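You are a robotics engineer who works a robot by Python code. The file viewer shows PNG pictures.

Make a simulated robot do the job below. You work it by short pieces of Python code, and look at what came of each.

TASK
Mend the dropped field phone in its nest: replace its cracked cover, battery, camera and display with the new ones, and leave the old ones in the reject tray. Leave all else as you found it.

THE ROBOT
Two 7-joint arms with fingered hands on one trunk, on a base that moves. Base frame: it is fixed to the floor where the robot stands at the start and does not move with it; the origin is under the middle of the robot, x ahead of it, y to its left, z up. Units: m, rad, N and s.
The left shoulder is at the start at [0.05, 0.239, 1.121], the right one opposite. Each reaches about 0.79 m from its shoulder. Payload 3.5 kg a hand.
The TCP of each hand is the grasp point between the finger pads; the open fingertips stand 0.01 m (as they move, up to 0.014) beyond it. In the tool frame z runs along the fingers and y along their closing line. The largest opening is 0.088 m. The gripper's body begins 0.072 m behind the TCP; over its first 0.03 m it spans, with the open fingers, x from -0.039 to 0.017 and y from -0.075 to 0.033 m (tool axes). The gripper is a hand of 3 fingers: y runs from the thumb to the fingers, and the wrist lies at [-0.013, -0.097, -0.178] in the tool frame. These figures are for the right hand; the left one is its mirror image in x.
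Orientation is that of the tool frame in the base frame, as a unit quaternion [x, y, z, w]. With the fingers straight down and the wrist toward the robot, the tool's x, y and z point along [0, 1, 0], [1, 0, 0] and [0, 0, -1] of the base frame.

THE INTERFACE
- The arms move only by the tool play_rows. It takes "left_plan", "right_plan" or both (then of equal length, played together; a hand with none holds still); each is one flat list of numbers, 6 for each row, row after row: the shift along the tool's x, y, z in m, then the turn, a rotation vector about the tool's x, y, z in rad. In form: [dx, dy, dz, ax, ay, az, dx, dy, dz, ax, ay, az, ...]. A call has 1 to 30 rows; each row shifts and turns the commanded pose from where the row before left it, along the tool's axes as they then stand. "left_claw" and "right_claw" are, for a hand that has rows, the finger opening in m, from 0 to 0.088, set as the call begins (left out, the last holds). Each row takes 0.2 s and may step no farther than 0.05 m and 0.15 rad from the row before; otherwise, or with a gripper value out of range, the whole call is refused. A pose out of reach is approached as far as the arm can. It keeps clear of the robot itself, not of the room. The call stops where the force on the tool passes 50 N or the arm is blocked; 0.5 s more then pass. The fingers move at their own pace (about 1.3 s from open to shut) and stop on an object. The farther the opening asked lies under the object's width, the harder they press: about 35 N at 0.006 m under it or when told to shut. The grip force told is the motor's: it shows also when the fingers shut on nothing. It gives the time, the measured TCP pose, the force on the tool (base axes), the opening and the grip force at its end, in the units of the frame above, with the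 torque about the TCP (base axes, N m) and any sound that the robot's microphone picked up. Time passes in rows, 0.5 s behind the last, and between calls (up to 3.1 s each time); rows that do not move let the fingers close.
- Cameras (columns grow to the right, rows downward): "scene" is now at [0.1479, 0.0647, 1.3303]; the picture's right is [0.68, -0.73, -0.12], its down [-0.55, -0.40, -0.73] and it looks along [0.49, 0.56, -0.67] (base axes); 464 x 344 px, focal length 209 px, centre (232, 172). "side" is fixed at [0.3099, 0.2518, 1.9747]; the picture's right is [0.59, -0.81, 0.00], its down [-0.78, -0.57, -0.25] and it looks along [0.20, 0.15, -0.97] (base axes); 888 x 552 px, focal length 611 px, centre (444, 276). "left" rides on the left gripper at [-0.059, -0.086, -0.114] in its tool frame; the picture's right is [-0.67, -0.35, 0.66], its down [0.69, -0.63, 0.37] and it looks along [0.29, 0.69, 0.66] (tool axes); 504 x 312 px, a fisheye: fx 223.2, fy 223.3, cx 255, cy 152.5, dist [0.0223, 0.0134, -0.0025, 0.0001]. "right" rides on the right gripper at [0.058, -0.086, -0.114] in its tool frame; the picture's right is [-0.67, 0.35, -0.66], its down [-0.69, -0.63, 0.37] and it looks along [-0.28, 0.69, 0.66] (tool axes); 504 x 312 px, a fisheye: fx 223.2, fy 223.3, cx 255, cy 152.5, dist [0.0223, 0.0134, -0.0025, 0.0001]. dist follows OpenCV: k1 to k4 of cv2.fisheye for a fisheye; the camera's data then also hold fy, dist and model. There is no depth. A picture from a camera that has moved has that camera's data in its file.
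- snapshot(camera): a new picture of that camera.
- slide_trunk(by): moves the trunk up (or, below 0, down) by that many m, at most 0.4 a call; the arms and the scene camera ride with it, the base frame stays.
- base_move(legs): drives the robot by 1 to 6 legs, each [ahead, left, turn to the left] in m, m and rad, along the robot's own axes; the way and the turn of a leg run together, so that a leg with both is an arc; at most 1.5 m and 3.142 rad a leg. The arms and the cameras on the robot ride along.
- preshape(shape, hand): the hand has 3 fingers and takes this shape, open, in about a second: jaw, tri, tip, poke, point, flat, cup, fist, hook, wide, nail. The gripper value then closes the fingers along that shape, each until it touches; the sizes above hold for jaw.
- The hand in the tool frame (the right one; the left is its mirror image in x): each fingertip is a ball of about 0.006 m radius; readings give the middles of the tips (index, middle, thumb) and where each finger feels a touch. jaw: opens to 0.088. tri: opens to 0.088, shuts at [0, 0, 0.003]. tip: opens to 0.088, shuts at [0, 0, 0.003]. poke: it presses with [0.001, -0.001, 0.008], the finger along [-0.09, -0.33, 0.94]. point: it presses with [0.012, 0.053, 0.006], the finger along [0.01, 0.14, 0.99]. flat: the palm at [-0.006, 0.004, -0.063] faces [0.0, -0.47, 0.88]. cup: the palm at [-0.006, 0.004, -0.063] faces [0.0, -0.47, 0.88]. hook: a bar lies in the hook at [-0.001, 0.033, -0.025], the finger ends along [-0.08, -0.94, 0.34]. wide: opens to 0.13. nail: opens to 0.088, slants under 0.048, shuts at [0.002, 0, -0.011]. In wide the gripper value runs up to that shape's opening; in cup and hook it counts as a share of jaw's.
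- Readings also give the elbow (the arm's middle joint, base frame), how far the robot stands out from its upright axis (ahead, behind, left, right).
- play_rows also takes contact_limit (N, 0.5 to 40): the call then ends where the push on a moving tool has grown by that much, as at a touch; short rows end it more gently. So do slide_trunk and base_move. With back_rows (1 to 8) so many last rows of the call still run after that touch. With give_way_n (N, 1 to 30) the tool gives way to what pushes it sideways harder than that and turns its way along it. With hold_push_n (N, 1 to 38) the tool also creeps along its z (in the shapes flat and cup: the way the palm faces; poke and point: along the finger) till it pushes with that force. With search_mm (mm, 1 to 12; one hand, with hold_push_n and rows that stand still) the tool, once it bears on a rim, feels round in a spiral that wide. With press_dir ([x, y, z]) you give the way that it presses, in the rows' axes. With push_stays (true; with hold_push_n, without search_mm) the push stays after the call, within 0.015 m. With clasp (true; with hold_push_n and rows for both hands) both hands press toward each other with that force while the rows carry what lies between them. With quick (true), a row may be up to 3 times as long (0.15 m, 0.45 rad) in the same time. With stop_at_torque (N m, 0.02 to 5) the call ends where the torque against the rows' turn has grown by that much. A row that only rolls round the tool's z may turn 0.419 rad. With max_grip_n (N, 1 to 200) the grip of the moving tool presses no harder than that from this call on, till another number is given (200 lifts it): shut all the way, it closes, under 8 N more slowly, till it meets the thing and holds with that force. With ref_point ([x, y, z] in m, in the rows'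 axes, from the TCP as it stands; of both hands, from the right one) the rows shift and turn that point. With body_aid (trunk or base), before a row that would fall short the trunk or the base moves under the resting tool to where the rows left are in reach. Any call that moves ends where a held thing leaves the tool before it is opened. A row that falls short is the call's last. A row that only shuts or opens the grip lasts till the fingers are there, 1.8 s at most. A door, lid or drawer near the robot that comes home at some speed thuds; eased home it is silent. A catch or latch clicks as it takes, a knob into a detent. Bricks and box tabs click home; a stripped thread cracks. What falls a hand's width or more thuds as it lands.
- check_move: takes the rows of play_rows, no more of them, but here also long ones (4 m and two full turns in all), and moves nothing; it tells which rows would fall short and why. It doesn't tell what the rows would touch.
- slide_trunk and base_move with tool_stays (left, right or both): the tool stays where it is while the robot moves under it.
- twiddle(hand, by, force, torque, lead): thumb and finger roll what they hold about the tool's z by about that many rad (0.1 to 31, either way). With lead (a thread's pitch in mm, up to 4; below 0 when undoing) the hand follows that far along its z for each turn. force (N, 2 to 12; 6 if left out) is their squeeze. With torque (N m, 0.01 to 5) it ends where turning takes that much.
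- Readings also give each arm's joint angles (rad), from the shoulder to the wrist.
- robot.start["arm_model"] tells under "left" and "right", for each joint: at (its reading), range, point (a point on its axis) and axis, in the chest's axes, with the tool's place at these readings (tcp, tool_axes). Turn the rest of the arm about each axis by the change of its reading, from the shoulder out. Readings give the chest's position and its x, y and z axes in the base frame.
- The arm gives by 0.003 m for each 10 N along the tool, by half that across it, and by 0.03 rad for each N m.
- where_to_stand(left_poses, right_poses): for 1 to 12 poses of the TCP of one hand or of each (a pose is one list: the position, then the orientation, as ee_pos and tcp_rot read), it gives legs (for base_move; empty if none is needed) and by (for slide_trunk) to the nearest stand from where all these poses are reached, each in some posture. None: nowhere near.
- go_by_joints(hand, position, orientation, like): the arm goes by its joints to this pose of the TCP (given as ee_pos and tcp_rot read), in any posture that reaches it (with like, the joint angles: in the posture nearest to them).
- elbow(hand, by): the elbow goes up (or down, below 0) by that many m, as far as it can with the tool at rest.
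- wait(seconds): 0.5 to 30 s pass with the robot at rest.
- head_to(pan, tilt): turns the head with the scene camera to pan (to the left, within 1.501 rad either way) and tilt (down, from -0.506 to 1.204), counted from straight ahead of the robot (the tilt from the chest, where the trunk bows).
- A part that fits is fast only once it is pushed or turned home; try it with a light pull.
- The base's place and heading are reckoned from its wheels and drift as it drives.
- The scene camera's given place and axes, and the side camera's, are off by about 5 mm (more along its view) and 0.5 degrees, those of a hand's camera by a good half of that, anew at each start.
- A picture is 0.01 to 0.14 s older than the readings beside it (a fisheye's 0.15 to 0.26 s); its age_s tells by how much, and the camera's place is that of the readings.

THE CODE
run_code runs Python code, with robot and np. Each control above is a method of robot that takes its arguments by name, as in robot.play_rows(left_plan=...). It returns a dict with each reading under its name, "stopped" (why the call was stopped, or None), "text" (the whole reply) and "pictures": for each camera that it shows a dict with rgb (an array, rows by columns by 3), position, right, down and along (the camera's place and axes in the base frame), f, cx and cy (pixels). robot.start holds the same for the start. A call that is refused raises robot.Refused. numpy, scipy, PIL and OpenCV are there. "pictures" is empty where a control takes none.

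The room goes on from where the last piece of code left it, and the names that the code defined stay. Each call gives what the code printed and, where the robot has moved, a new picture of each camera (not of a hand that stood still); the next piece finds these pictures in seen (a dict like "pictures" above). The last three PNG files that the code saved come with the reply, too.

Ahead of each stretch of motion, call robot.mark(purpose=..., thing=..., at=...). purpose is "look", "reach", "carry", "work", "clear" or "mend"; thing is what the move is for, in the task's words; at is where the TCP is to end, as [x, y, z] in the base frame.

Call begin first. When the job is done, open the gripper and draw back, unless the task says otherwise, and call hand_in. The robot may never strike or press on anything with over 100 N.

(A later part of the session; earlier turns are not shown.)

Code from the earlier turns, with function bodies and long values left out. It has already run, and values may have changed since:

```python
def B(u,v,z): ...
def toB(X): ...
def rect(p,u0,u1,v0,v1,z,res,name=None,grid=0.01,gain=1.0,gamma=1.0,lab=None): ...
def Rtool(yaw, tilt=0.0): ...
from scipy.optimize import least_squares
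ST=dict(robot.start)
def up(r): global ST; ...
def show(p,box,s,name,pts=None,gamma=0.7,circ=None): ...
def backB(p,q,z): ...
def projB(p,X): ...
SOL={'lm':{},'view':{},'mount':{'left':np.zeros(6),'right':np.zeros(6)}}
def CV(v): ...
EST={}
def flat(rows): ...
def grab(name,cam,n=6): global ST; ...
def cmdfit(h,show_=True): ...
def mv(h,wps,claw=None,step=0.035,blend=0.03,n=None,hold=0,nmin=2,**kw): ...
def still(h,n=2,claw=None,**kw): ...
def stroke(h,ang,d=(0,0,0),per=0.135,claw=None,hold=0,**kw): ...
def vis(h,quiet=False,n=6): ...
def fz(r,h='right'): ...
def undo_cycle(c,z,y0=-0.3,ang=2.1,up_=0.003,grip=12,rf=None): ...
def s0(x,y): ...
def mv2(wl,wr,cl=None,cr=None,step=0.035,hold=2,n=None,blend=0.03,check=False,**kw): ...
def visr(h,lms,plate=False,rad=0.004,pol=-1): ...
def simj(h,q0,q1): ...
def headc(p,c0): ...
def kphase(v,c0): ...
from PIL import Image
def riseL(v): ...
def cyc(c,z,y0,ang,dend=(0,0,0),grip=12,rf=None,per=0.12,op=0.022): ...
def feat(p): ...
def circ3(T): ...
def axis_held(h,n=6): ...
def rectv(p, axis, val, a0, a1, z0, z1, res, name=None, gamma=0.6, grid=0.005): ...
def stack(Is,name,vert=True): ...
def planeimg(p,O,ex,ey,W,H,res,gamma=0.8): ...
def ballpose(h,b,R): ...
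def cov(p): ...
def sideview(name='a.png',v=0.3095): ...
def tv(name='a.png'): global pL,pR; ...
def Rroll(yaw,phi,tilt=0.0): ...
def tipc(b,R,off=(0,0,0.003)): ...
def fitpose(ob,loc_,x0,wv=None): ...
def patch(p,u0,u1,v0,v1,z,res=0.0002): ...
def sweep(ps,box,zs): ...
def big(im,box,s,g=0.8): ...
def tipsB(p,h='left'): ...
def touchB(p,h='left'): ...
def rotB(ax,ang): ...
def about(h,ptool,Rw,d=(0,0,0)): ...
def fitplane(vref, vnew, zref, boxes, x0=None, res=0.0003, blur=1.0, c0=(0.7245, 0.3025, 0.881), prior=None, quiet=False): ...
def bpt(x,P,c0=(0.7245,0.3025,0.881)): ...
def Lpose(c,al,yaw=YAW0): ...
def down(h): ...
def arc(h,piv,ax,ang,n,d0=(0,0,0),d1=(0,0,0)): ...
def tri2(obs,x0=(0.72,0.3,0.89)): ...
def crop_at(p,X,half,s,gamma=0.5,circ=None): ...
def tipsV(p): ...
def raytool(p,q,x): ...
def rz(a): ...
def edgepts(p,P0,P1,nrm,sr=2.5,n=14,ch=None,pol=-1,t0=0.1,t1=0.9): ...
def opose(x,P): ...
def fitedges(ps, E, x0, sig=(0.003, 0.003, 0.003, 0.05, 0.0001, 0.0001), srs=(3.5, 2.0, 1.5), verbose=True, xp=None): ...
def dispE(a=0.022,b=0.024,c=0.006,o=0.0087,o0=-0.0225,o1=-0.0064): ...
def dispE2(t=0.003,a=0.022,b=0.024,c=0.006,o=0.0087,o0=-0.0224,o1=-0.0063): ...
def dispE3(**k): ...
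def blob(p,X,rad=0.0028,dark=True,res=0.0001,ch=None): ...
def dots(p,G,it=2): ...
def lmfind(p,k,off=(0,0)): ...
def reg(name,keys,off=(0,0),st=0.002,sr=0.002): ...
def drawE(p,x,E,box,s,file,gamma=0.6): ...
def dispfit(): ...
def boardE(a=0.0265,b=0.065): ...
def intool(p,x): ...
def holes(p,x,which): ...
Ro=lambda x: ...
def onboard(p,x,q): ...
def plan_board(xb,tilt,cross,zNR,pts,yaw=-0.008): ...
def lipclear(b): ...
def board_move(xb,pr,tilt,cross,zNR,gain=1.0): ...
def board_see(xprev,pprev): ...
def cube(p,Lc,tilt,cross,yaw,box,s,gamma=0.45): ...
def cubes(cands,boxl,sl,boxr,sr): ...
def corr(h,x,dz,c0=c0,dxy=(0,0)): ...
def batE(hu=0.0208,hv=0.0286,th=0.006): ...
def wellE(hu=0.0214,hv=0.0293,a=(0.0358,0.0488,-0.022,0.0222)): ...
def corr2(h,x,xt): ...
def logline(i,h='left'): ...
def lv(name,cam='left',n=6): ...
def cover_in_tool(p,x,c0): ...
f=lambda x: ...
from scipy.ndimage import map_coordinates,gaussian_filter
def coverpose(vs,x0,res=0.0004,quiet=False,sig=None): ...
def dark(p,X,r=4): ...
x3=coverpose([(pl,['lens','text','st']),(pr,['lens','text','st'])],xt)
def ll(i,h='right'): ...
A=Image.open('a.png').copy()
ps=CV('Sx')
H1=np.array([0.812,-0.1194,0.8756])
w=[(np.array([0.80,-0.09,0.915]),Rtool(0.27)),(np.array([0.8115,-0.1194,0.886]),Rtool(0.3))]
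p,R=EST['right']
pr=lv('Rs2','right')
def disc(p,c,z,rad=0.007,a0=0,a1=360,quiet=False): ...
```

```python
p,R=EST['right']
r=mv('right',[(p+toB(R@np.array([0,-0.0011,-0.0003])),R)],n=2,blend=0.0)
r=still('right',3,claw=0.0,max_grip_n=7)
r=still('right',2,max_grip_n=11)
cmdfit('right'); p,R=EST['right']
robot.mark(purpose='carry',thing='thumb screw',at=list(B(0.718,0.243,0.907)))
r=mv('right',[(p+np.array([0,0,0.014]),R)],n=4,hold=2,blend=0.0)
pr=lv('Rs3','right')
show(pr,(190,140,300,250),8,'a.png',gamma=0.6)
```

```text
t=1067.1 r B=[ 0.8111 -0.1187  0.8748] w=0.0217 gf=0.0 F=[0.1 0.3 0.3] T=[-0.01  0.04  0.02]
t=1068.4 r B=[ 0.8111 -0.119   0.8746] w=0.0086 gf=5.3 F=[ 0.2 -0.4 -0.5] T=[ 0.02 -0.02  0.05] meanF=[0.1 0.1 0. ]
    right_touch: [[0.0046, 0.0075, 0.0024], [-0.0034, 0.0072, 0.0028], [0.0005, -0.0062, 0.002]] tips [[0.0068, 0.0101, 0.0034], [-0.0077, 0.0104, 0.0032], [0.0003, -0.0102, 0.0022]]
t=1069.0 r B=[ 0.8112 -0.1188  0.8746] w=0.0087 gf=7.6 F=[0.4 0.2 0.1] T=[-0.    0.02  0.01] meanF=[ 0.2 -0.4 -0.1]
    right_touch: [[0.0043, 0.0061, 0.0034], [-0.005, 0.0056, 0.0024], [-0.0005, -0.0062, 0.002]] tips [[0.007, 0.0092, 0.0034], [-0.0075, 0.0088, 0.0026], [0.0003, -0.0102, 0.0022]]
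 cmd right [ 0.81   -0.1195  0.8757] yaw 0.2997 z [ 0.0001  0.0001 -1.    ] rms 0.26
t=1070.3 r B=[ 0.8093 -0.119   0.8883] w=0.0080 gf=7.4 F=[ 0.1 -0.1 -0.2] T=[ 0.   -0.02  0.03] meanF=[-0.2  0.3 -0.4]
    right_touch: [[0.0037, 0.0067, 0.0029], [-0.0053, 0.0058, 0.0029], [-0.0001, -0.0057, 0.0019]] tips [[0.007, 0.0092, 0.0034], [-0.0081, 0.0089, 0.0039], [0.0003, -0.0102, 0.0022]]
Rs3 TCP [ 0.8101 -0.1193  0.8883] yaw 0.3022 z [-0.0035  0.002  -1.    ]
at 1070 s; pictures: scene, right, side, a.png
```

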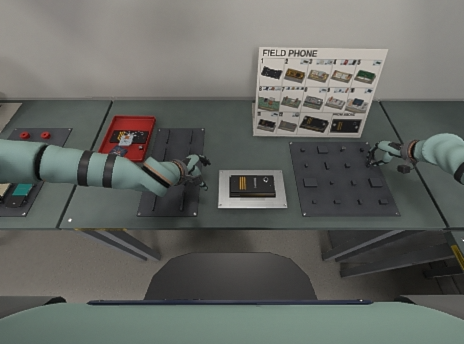

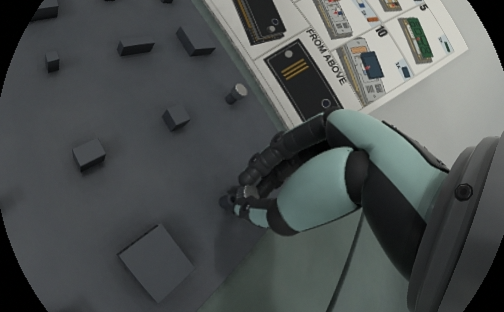

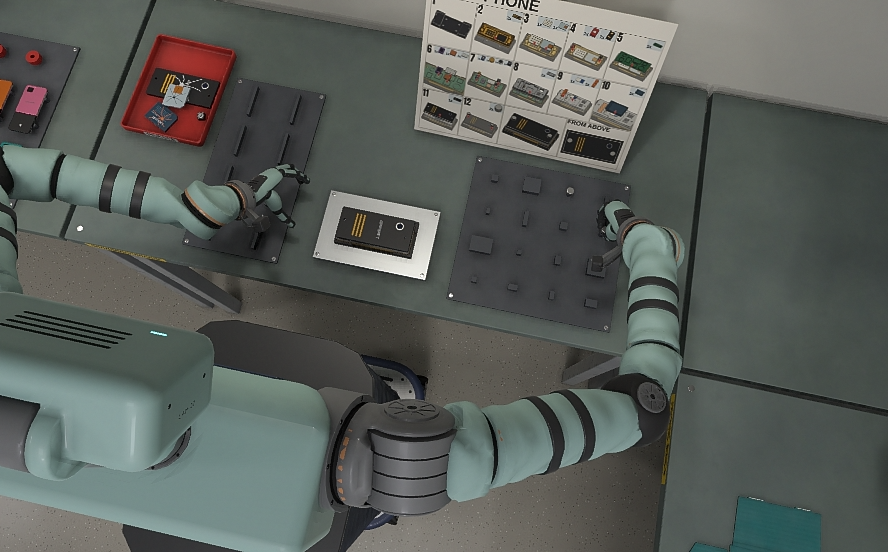

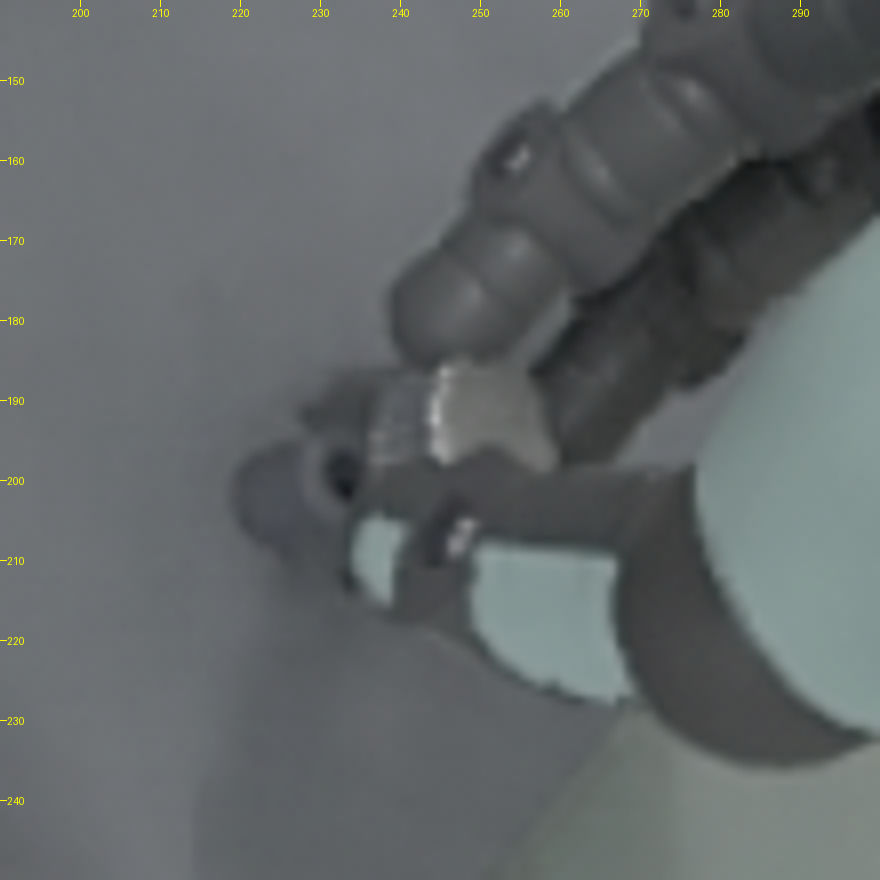

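```python
SR=opose(x3,(-0.0062,-0.06,0)); SL=opose(x3,(0.0062,0.06,0)); print(SR,SL)
def tcp_for(c,z,yaw,off=(0,0.0006)):
    R=Rtool(yaw); return np.array([c[0],c[1],z])-toB(R@np.array([off[0],off[1],0])),R
p,R=EST['right']
w=[(np.array([0.80,-0.08,0.915]),Rtool(0.45)),(np.array([0.722,0.22,0.922]),Rtool(1.72)),tcp_for(SR,0.9145,1.8)]
r=mv('right',w,hold=3,blend=0.025,step=0.033)
pr=vis('right'); pl=vis('left')
print('hole in tool',np.round(pr['tR'].T@(B(*SR)-pr['tp'])*1e3,1))
show(pr,(190,140,300,250),8,'a.png',gamma=0.6,pts=[B(*SR)])
show(pl,(400,50,500,150),9,'b.png',gamma=0.6,pts=[B(*SR)])
```

```text
[0.7179 0.243  0.8957] [0.7311 0.3629 0.896 ]
t=1074.3 r B=[0.7177 0.2442 0.9172] w=0.0078 gf=7.5 F=[ 0.4 -0.4 -0.2] T=[-0.02  0.03 -0.01] meanF=[-0.5  0.4 -0.4]
    right_touch: [[0.004, 0.0054, 0.0037], [-0.0049, 0.0059, 0.004], [-0.0005, -0.0065, 0.0021]] tips [[0.007, 0.0092, 0.0034], [-0.0069, 0.0093, 0.0028], [0.0003, -0.0102, 0.0022]]
Rv306 n [50, 8, 46, 15] res [-0.02, -0.04, -0.02, -0.05] dv [0.12 1.18 0.01] [-1.4 -1.1 -0.6] TCP [0.7173 0.2449 0.9171] yaw 1.7977 z [ 0.0013  0.0025 -1.    ]
   err vs cmd [-0.8  2.5  2.6]
Lv307 n [50, 50, 28, 50] res [-0.04, 0.03, -0.09, -0.02] dv [ 1.43 -1.17 -0.57] [-0.4  0.4 -2.3] TCP [0.7371 0.448  0.9291] yaw -0.0127 z [-0.0062 -0.4364 -0.8997]
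   err vs cmd [ 2.1 -2.  -0.9]
hole in tool [-0.1 -2.1 21.4]
at 1074 s; pictures: scene, right, side, a.png, b.png
```

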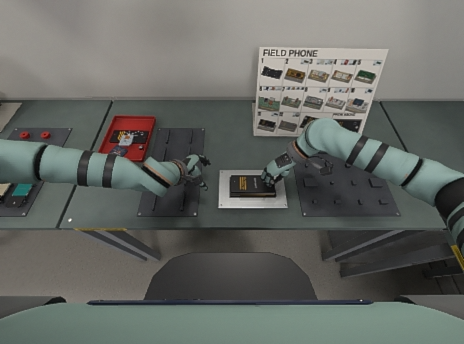

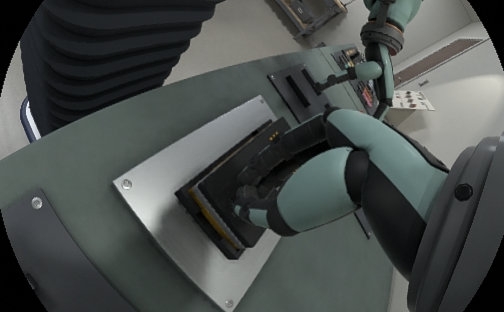

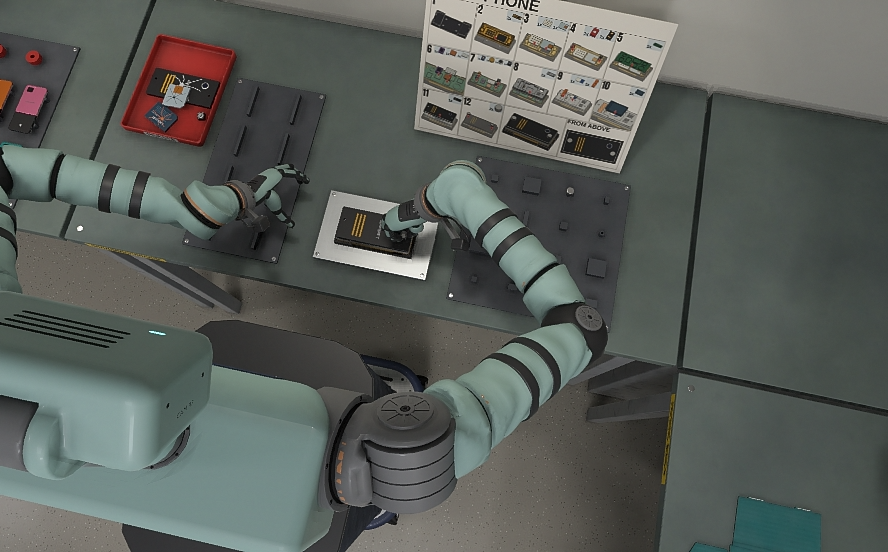

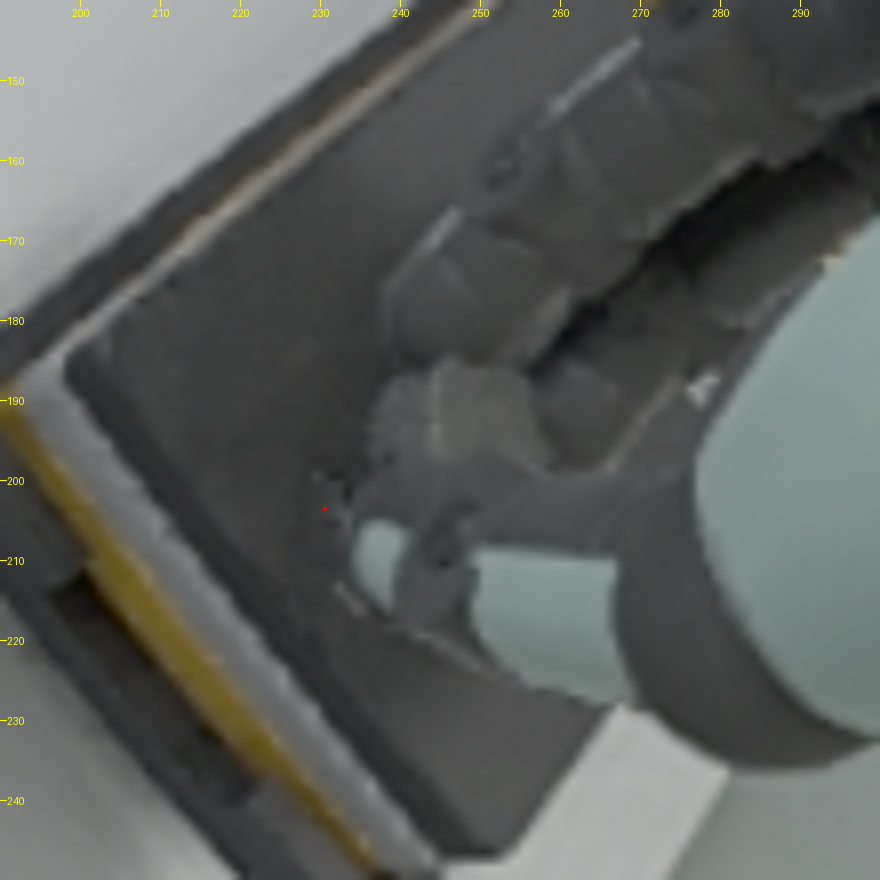

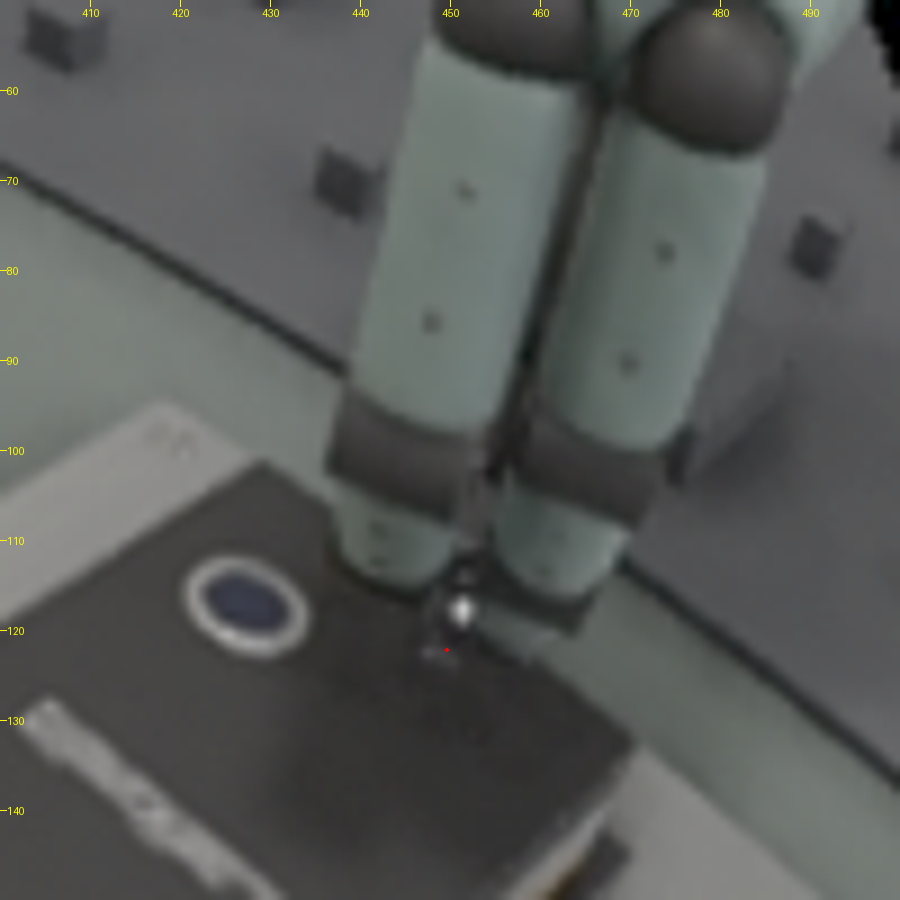

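```python
q=CV('Rs3'); z=toB(q['tp'])[2]+0.0008
rect(q,0.795,0.825,-0.135,-0.105,z,0.00005,'a.png',grid=0.005,gamma=0.6)
print(toB(q['tp']),z)
c=disc(q,toB(q['tp'])[:2],z,a0=60,a1=140)
```

```text
[ 0.8101 -0.1193  0.8883] 0.8891448684403981
disc [ 0.8104 -0.1198] n 10 res 0.22 r 6.98 tool [-0.6  0.1 -0.8]
at 1074 s; pictures: a.png
```

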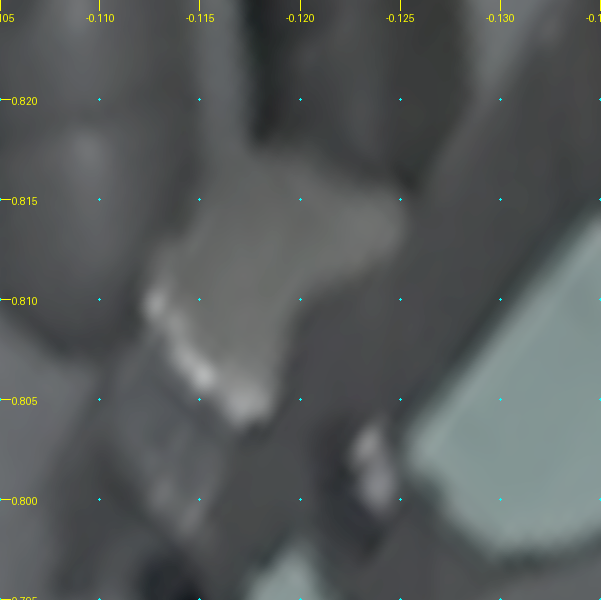

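```python
AX=np.array([-0.0002,0.0006])
p,R=EST['right']
r=mv('right',[(p+toB(R@np.array([0.0001,-0.0023,0.0036])),R)],n=2,hold=3,blend=0.0)
pr=vis('right')
print('hole in tool',np.round(pr['tR'].T@(B(*SR)-pr['tp'])*1e3,1))
```

```text
t=1075.3 r B=[0.7177 0.2409 0.9117] w=0.0075 gf=7.8 F=[ 0.7  0.7 -0.3] T=[-0.02  0.01 -0.04] meanF=[ 0.1  0.1 -0.2]
    right_touch: [[0.0044, 0.0066, 0.0028], [-0.0051, 0.0065, 0.0033], [-0.0003, -0.0057, 0.0013]] tips [[0.007, 0.0092, 0.0034], [-0.0073, 0.0098, 0.0034], [0.0003, -0.0102, 0.0022]]
Rv308 n [50, 8, 44, 15] res [-0.01, -0.04, -0.06, -0.05] dv [ 0.    0.42 -0.33] [-1.8 -1.3 -0.5] TCP [0.7182 0.241  0.9115] yaw 1.7974 z [ 0.001  -0.0041 -0.9999]
   err vs cmd [-0.3  0.9  0.6]
hole in tool [-0.2  2.  15.8]
at 1075 s; pictures: scene, right, side
```

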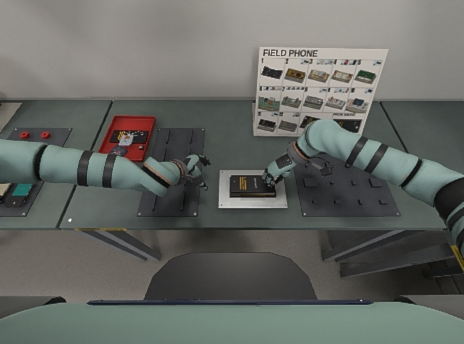

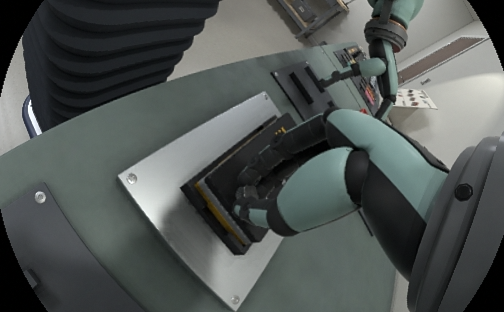

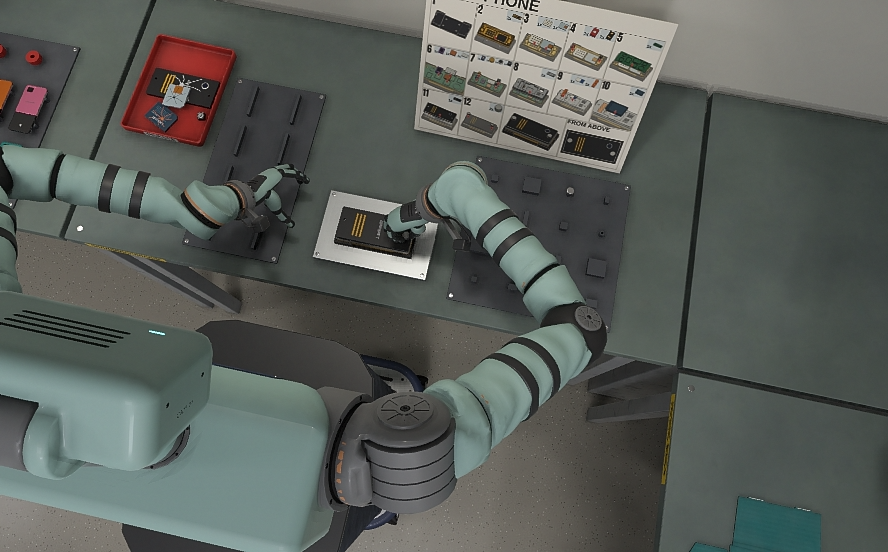

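```python
p,R=EST['right']
r=mv('right',[(p+toB(R@np.array([0.0,0.0012,0.0])),R)],n=1,hold=3,blend=0.0)
pr=vis('right')
e=pr['tR'].T@(B(*SR)-pr['tp']); print('hole in tool',np.round(e*1e3,1))
if np.linalg.norm(e[:2]-AX)<0.0007:
    p,R=EST['right']
    r=mv('right',[(p+toB(R@np.array([0.5*(e[0]-AX[0]),0.5*(e[1]-AX[1]),0.0065])),R)],n=7,hold=2,blend=0.0,contact_limit=2.5)
    pr=vis('right'); print('hole in tool',np.round(pr['tR'].T@(B(*SR)-pr['tp'])*1e3,1))
show(pr,(190,140,300,250),8,'a.png',gamma=0.6,pts=[B(*SR)])
```

```text
t=1076.2 r B=[0.7185 0.2413 0.9119] w=0.0075 gf=7.6 F=[0.1 0.9 0.1] T=[-0.02  0.01  0.01] meanF=[-0.1 -0.1  0. ]
    right_touch: [[0.0038, 0.0069, 0.0025], [-0.0054, 0.0061, 0.0026], [0.0, -0.0058, 0.0021]] tips [[0.007, 0.0092, 0.0034], [-0.0073, 0.0098, 0.0034], [0.0003, -0.0102, 0.0022]]
Rv309 n [50, 8, 44, 15] res [-0.03, -0.04, -0.02, -0.06] dv [-0.18  0.67 -0.26] [-2.1 -1.1 -1.1] TCP [0.7181 0.242  0.9121] yaw 1.7974 z [ 0.0021 -0.0039 -1.    ]
   err vs cmd [-0.1  0.8  1.2]
hole in tool [ 0.   1.  16.4]
t=1077.7 r B=[0.7201 0.2418 0.9095] w=0.0088 gf=9.6 F=[-0.3 -0.4  0.2] T=[-0.03  0.01  0.05]
    right_touch: [[0.0048, 0.0074, 0.0029], [-0.0056, 0.0056, 0.003], [0.0005, -0.0049, 0.0017]] tips [[0.007, 0.0092, 0.0034], [-0.0081, 0.0088, 0.0026], [0.0008, -0.01, 0.0012]]
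  > stopped in row 5 (right hand): the force on the tool changed by as much as was asked; the commanded pose now lies on the row's line, as far along as the tool got
 cmd right [0.7185 0.2413 0.9081] yaw 1.7990 z [ 0.     -0.0002 -1.    ] rms 0.22
Rv310 n [50, 8, 44, 14] res [0.01, -0.06, -0.03, -0.12] dv [-0.62  0.46 -0.52] [-3.  -1.3 -0.5] TCP [0.7185 0.242  0.909 ] yaw 1.7974 z [ 0.0001 -0.0045 -1.0001]
   err vs cmd [0.  0.7 0.9]
hole in tool [ 0.3  1.1 13.3]
at 1078 s; pictures: scene, side, a.png
```

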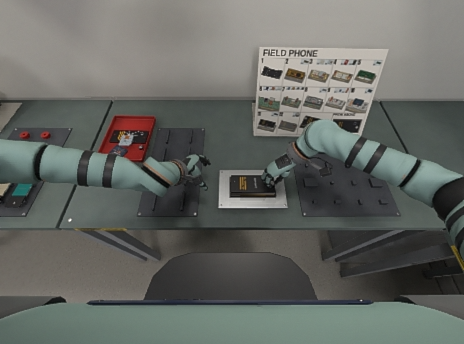

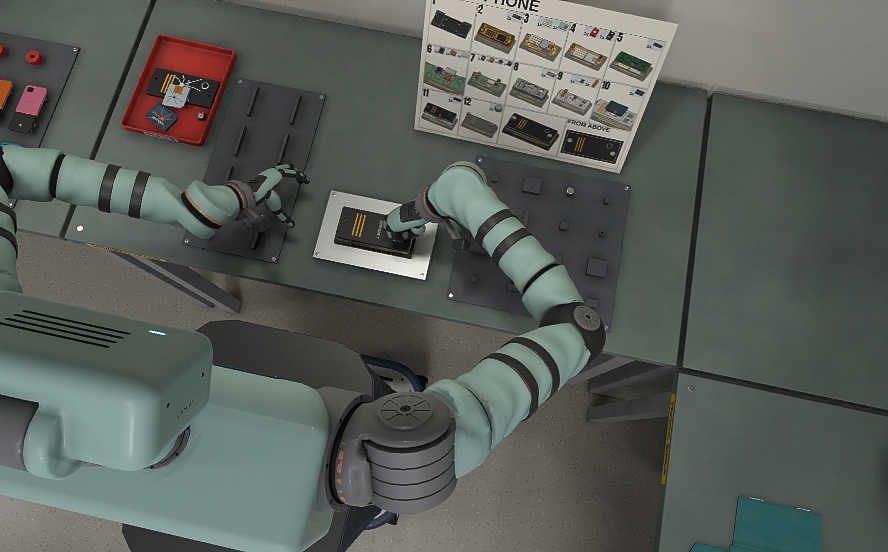

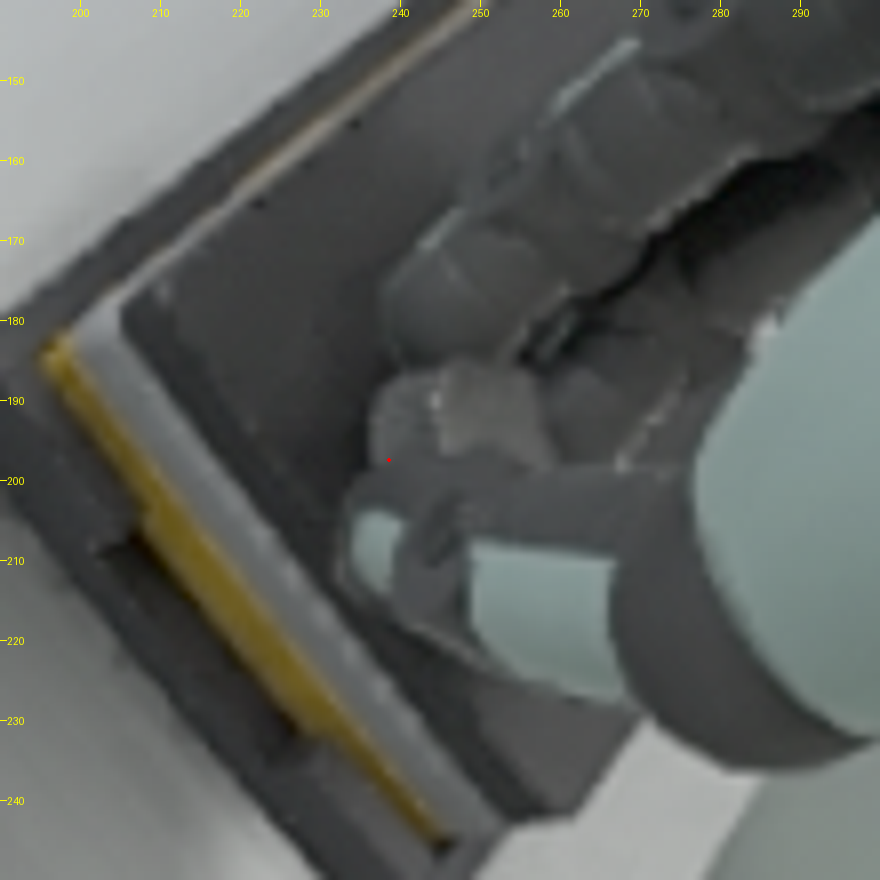

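```python
robot.mark(purpose='work',thing='thumb screw',at=list(B(SR[0],SR[1],0.905)))
r=still('right',7,hold_push_n=3)
pr=vis('right'); print('hole in tool',np.round(pr['tR'].T@(B(*SR)-pr['tp'])*1e3,1))
show(pr,(190,140,300,250),8,'a.png',gamma=0.6,pts=[B(*SR)])
```

```text
t=1079.3 r B=[0.72   0.2418 0.9091] w=0.0077 gf=10.9 F=[-0.4 -0.2  3.2] T=[ 0.02  0.01 -0.01] meanF=[-0.1 -0.3  2.4]
    right_touch: [[0.0056, 0.0058, 0.0027], [-0.0048, 0.0057, 0.0025], [0.0007, -0.005, 0.0023]] tips [[0.0073, 0.0088, 0.0021], [-0.0081, 0.0088, 0.0026], [-0.0001, -0.0094, 0.002]]
 cmd right [0.719  0.2408 0.907 ] yaw 1.7992 z [-0.      0.0001 -1.    ] rms 0.26
Rv311 n [50, 8, 44, 15] res [-0.01, -0.06, -0.02, -0.06] dv [-0.3   0.5  -0.51] [-2.6 -1.3 -0.5] TCP [0.7187 0.2422 0.9086] yaw 1.7971 z [ 0.001  -0.0038 -1.0001]
   err vs cmd [-0.3  1.4  1.5]
hole in tool [ 0.6  1.  12.9]
at 1079 s; pictures: scene, side, a.png
```

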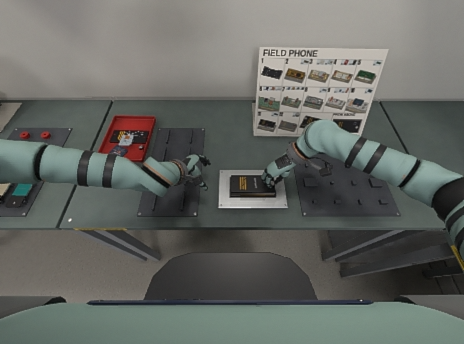

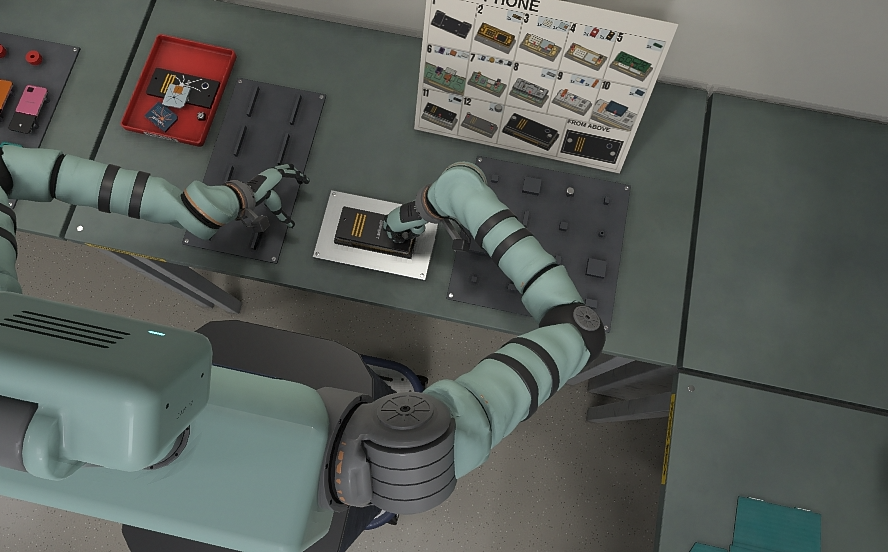

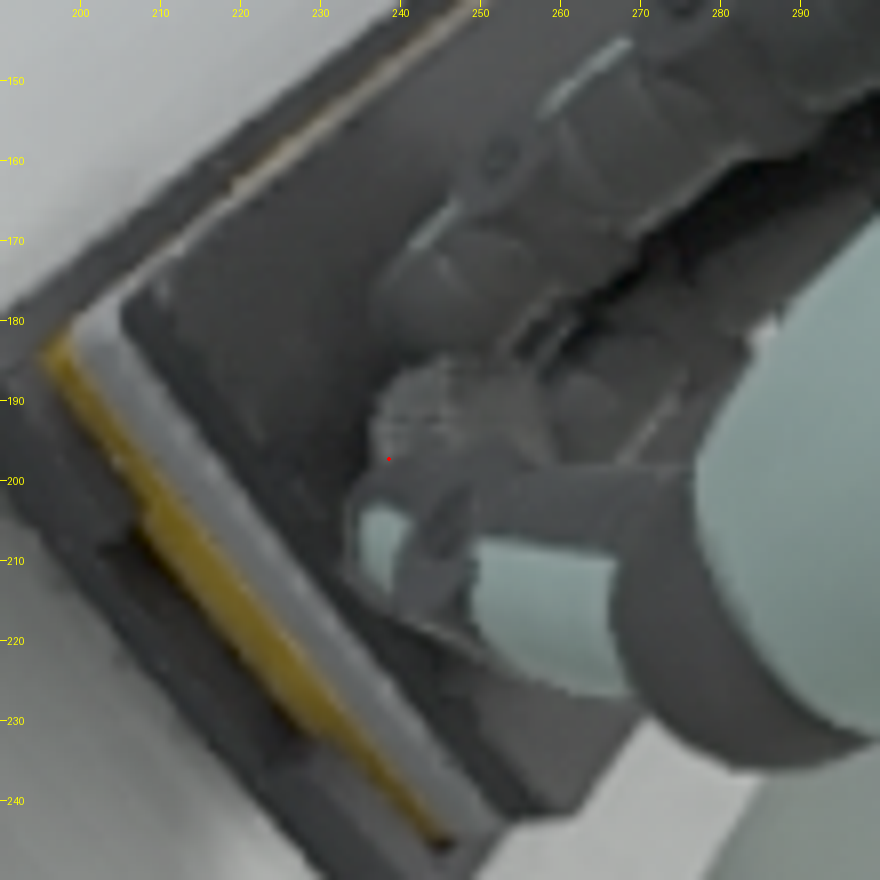

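```python
q=CV('Lv307'); h=CV('Rv306')
for z in (0.9015,0.903,0.9045):
    X=backB(q,(451.3,117.7),z); print(z,np.round(X,4),np.round(h['tR'].T@(B(*X)-h['tp'])*1e3,1))
pl=vis('left')
show(pl,(425,95,480,150),16,'b.png',gamma=0.5,pts=[B(*SR)])
show(q,(425,95,480,150),16,'a.png',gamma=0.5,pts=[B(*SR)]+[h['tp']+h['tR']@np.array([-0.0002,0.0006,z]) for z in (0.007,0.010,0.0138)])
```

```text
0.9015 [0.7183 0.2423 0.9015] [-0.3 -2.7 15.5]
0.903 [0.7176 0.2442 0.903 ] [-0.1 -0.8 14. ]
0.9045 [0.717  0.2461 0.9045] [ 0.1  1.2 12.6]
Lv312 n [50, 50, 35, 50] res [-0.07, 0.05, -0.1, -0.0] dv [ 1.45 -1.02 -0.68] [-1.2  0.2 -2.5] TCP [0.737  0.4482 0.929 ] yaw -0.0131 z [-0.0061 -0.4372 -0.8993]
   err vs cmd [ 2.  -1.8 -1. ]
at 1079 s; pictures: b.png, a.png
```

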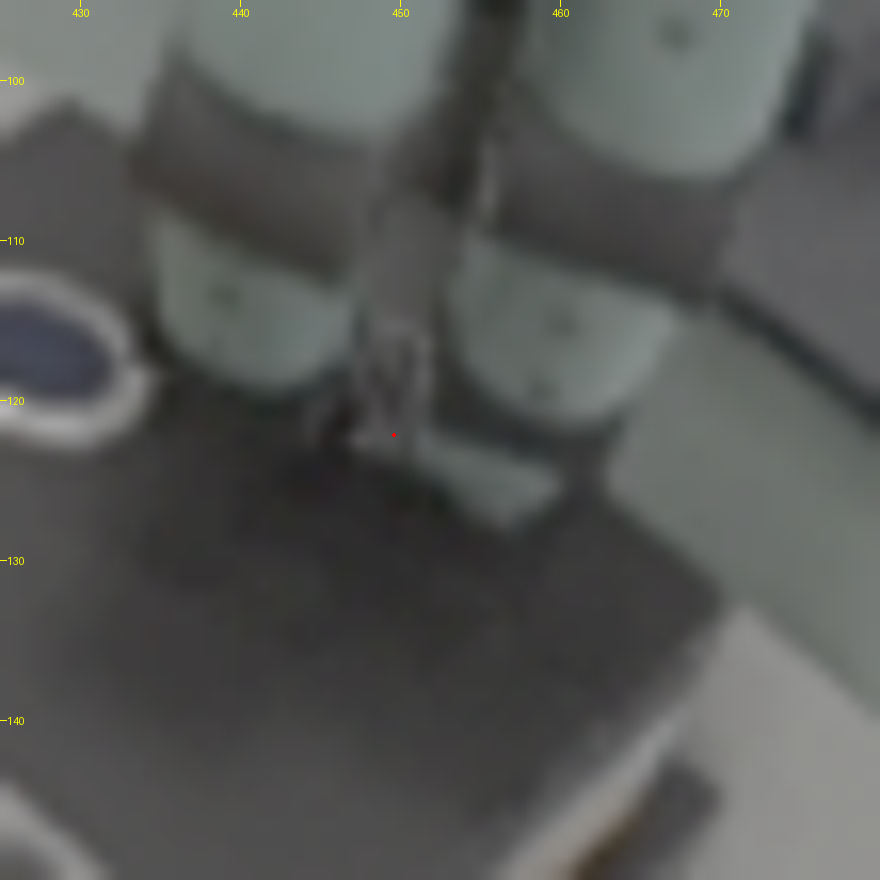

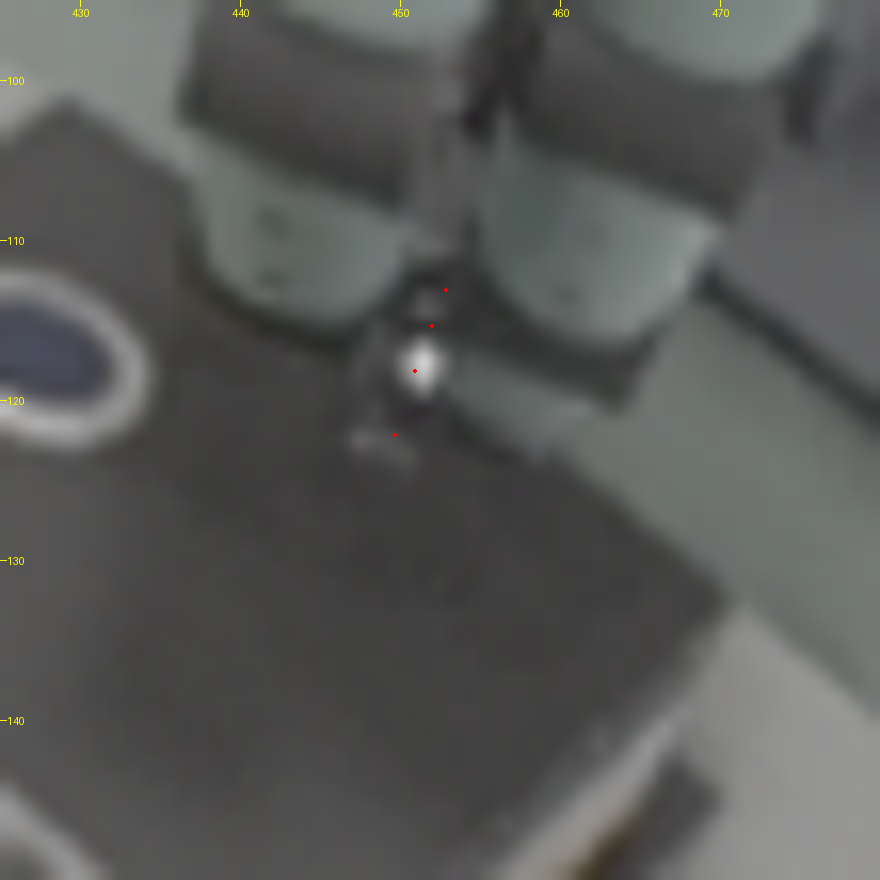

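```python
r=still('right',3,hold_push_n=4,search_mm=2.5)
pr=vis('right'); print('hole in tool',np.round(pr['tR'].T@(B(*SR)-pr['tp'])*1e3,1))
pl=vis('left')
show(pr,(190,140,300,250),8,'a.png',gamma=0.6,pts=[B(*SR)])
show(pl,(425,95,480,150),16,'b.png',gamma=0.5,pts=[B(*SR)])
```

```text
t=1095.8 r B=[0.7186 0.2412 0.9055] w=0.0074 gf=11.3 F=[2.6 2.1 3.5] T=[ 0.05 -0.02  0.  ] meanF=[-0.3  0.7  2.6]
    right_touch: [[0.0048, 0.0068, 0.0023], [-0.006, 0.0062, 0.005], [-0.0001, -0.006, 0.0021]] tips [[0.0079, 0.0078, 0.0024], [-0.0076, 0.0099, 0.0029], [-0.0004, -0.0096, 0.0016]]
  > the right tool went since the first touch: [-0.001, 0.0002, -0.0038]
 cmd right [0.7174 0.2407 0.9025] yaw 1.7999 z [-0.0014  0.0035 -1.    ] rms 0.28
Rv313 n [50, 9, 42, 15] res [0.01, 0.01, -0.02, -0.13] dv [-0.92  0.81 -0.57] [-2.5 -1.  -0.9] TCP [0.7177 0.2425 0.905 ] yaw 1.7957 z [ 0.0027  0.0073 -1.    ]
   err vs cmd [0.3 1.8 2.5]
hole in tool [-0.2  0.3  9.3]
Lv314 n [50, 50, 27, 50] res [-0.07, 0.09, -0.13, 0.05] dv [ 2.09 -0.1  -0.74] [-2.2  1.4 -1.5] TCP [0.7372 0.4486 0.929 ] yaw -0.0127 z [-0.0048 -0.4369 -0.8995]
   err vs cmd [ 2.2 -1.4 -1. ]
at 1096 s; pictures: scene, right, side, a.png, b.png
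```

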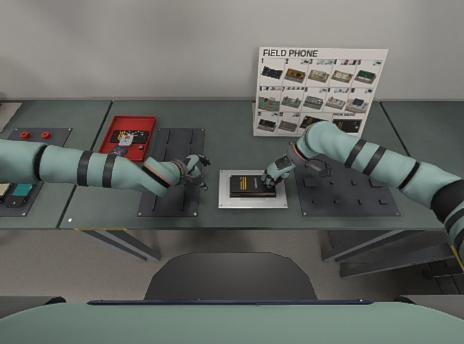

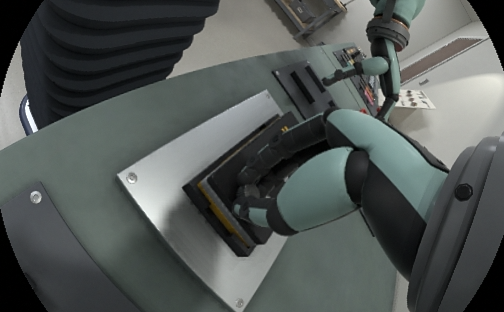

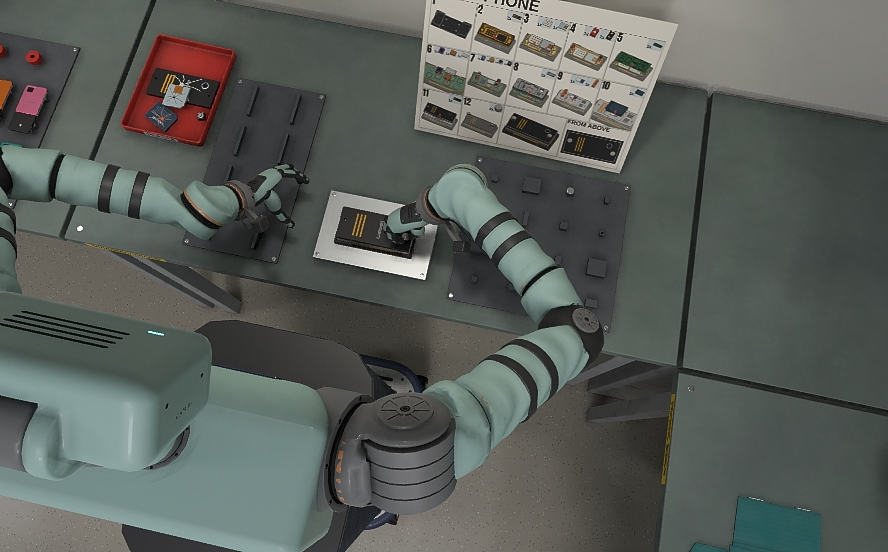

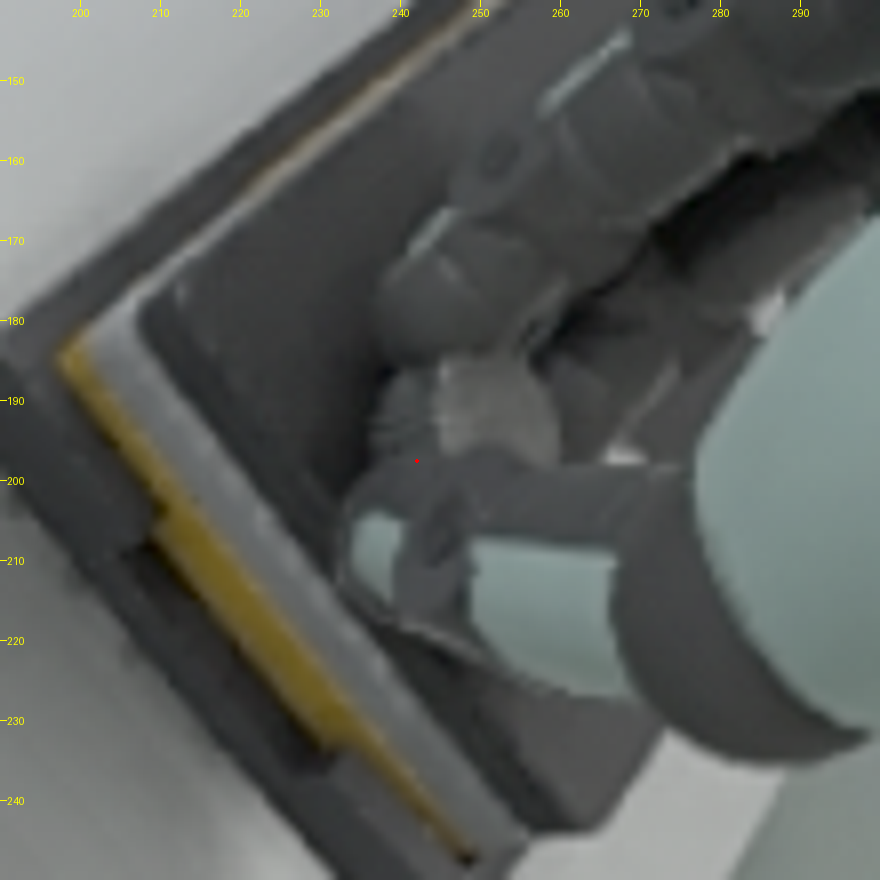

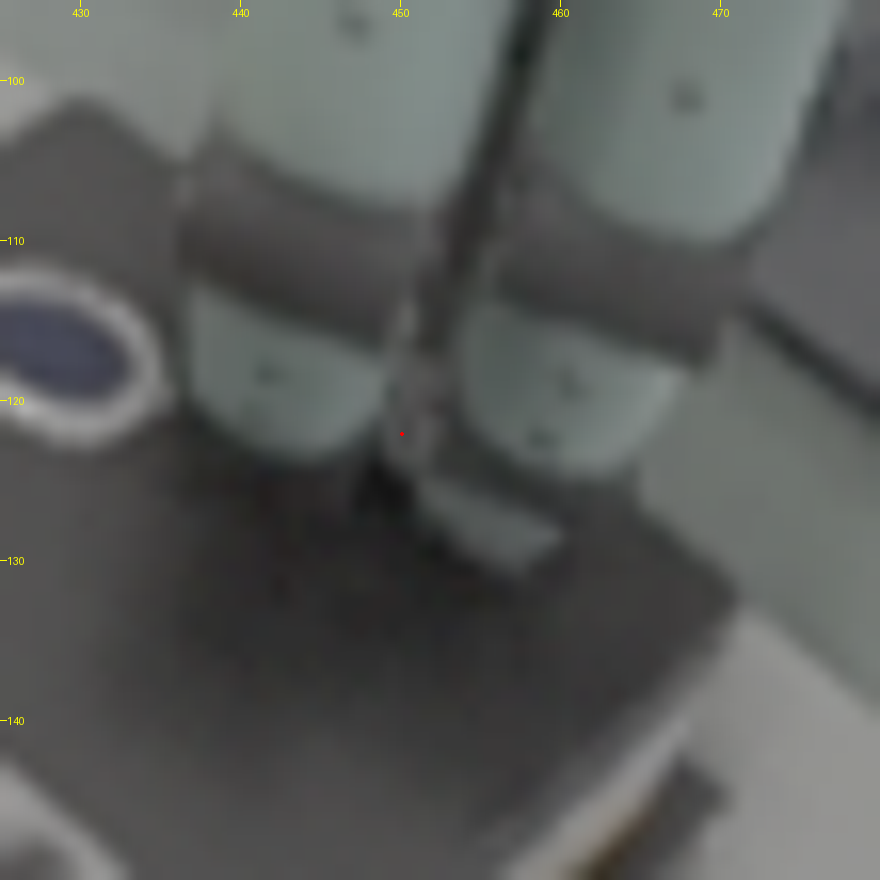

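```python
def chkturn(h,ang,per=0.1):
    n=int(np.ceil(abs(ang)/per)); rows=np.zeros((n,6)); rows[:,5]=-ang/n
    print(robot.check_move(**{h+'_plan':flat(rows)})['text'].split('\n')[0][:400])
chkturn('right',-2.9); chkturn('right',1.0)
print(ST['right_joint angles'],[j['range'] for j in robot.start['arm_model']['right']['joints']] if 'joints' in robot.start['arm_model']['right'] else robot.start['arm_model']['right'].keys())
```

```text
every row is in reach
every row is in reach
[0.702, 0.799, -0.976, 1.606, 1.977, -1.279, -0.808] dict_keys(['at', 'range', 'point', 'axis', 'slides', 'tcp', 'tool_axes'])
at 1096 s; pictures: scene, side
```

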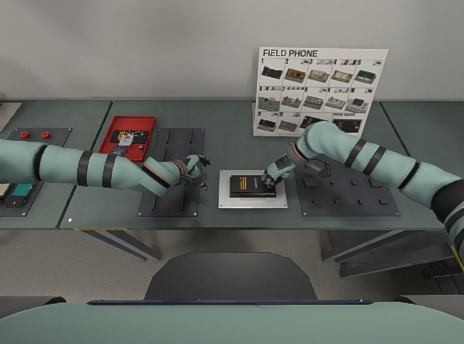

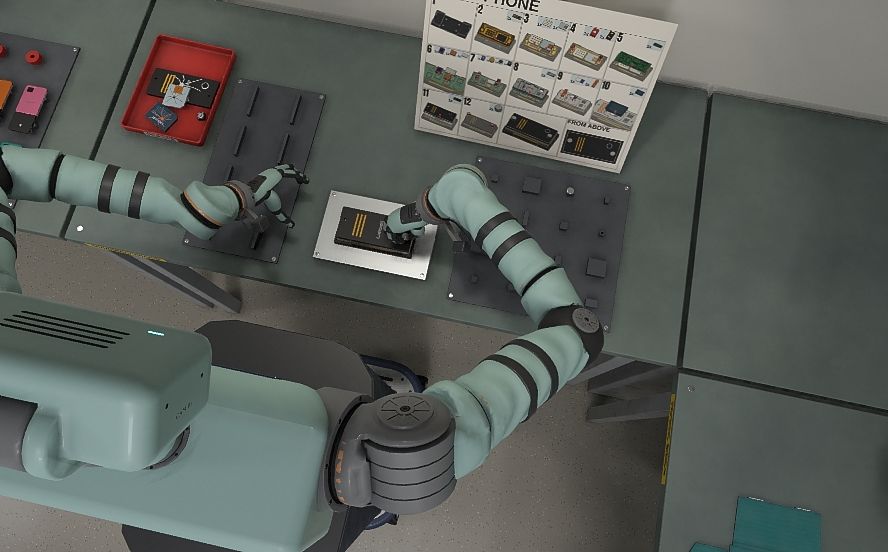

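```python
print(robot.start['arm_model']['right']['range'])
r=stroke('right',-2.2,d=(-0.0003,0.0026,0),per=0.125,hold=2,hold_push_n=3)
pr=vis('right'); print('hole in tool',np.round(pr['tR'].T@(B(*SR)-pr['tp'])*1e3,1)); print(ST['right_joint angles'])
pl=vis('left')
show(pr,(190,140,300,250),8,'a.png',gamma=0.6,pts=[B(*SR)])
show(pl,(425,95,480,150),16,'b.png',gamma=0.5,pts=[B(*SR)])
```

```text
[[-1.15192, 2.96706], [-0.40143, 2.56563], [-2.56563, 2.56563], [0.03491, 2.51327], [-2.86234, 2.86234], [-2.86234, 2.86234], [-3.00197, 3.00197]]
t=1100.5 r B=[0.7174 0.2444 0.9058] w=0.0077 gf=7.3 F=[-0.3  0.7  1.5] T=[-0.01 -0.05  0.03] meanF=[-0.1 -0.7  2.6]
    right_touch: [[0.0051, 0.0074, 0.0028], [-0.0048, 0.0065, 0.0036], [0.0015, -0.0061, 0.0031]] tips [[0.0073, 0.0088, 0.0029], [-0.0072, 0.0077, 0.0026], [0.0009, -0.0106, 0.0021]]
 cmd right [0.7175 0.2427 0.9039] yaw -0.3994 z [-0.001   0.0033 -1.    ] rms 0.27
Rv315 n [39, 47, 3, 27] res [-0.01, 0.0, 0.02, -0.0] dv [ 0.47 -1.01 -0.73] [0.2 0.5 1.1] TCP [0.7182 0.2433 0.905 ] yaw -0.3994 z [-0.0031  0.003  -0.9999]
   err vs cmd [0.7 0.6 1.1]
hole in tool [-0.5 -0.1  9.3]
[0.168, 0.227, -0.618, 1.976, 0.37, -2.002, 1.686]
Lv316 n [50, 50, 28, 50] res [-0.09, 0.09, -0.12, 0.06] dv [ 1.4  -0.59 -0.64] [-1.7  1.3 -1.6] TCP [0.737  0.4484 0.9289] yaw -0.0128 z [-0.0049 -0.4366 -0.8995]
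   err vs cmd [ 2.  -1.6 -1.1]
at 1101 s; pictures: scene, right, side, a.png, b.png
```

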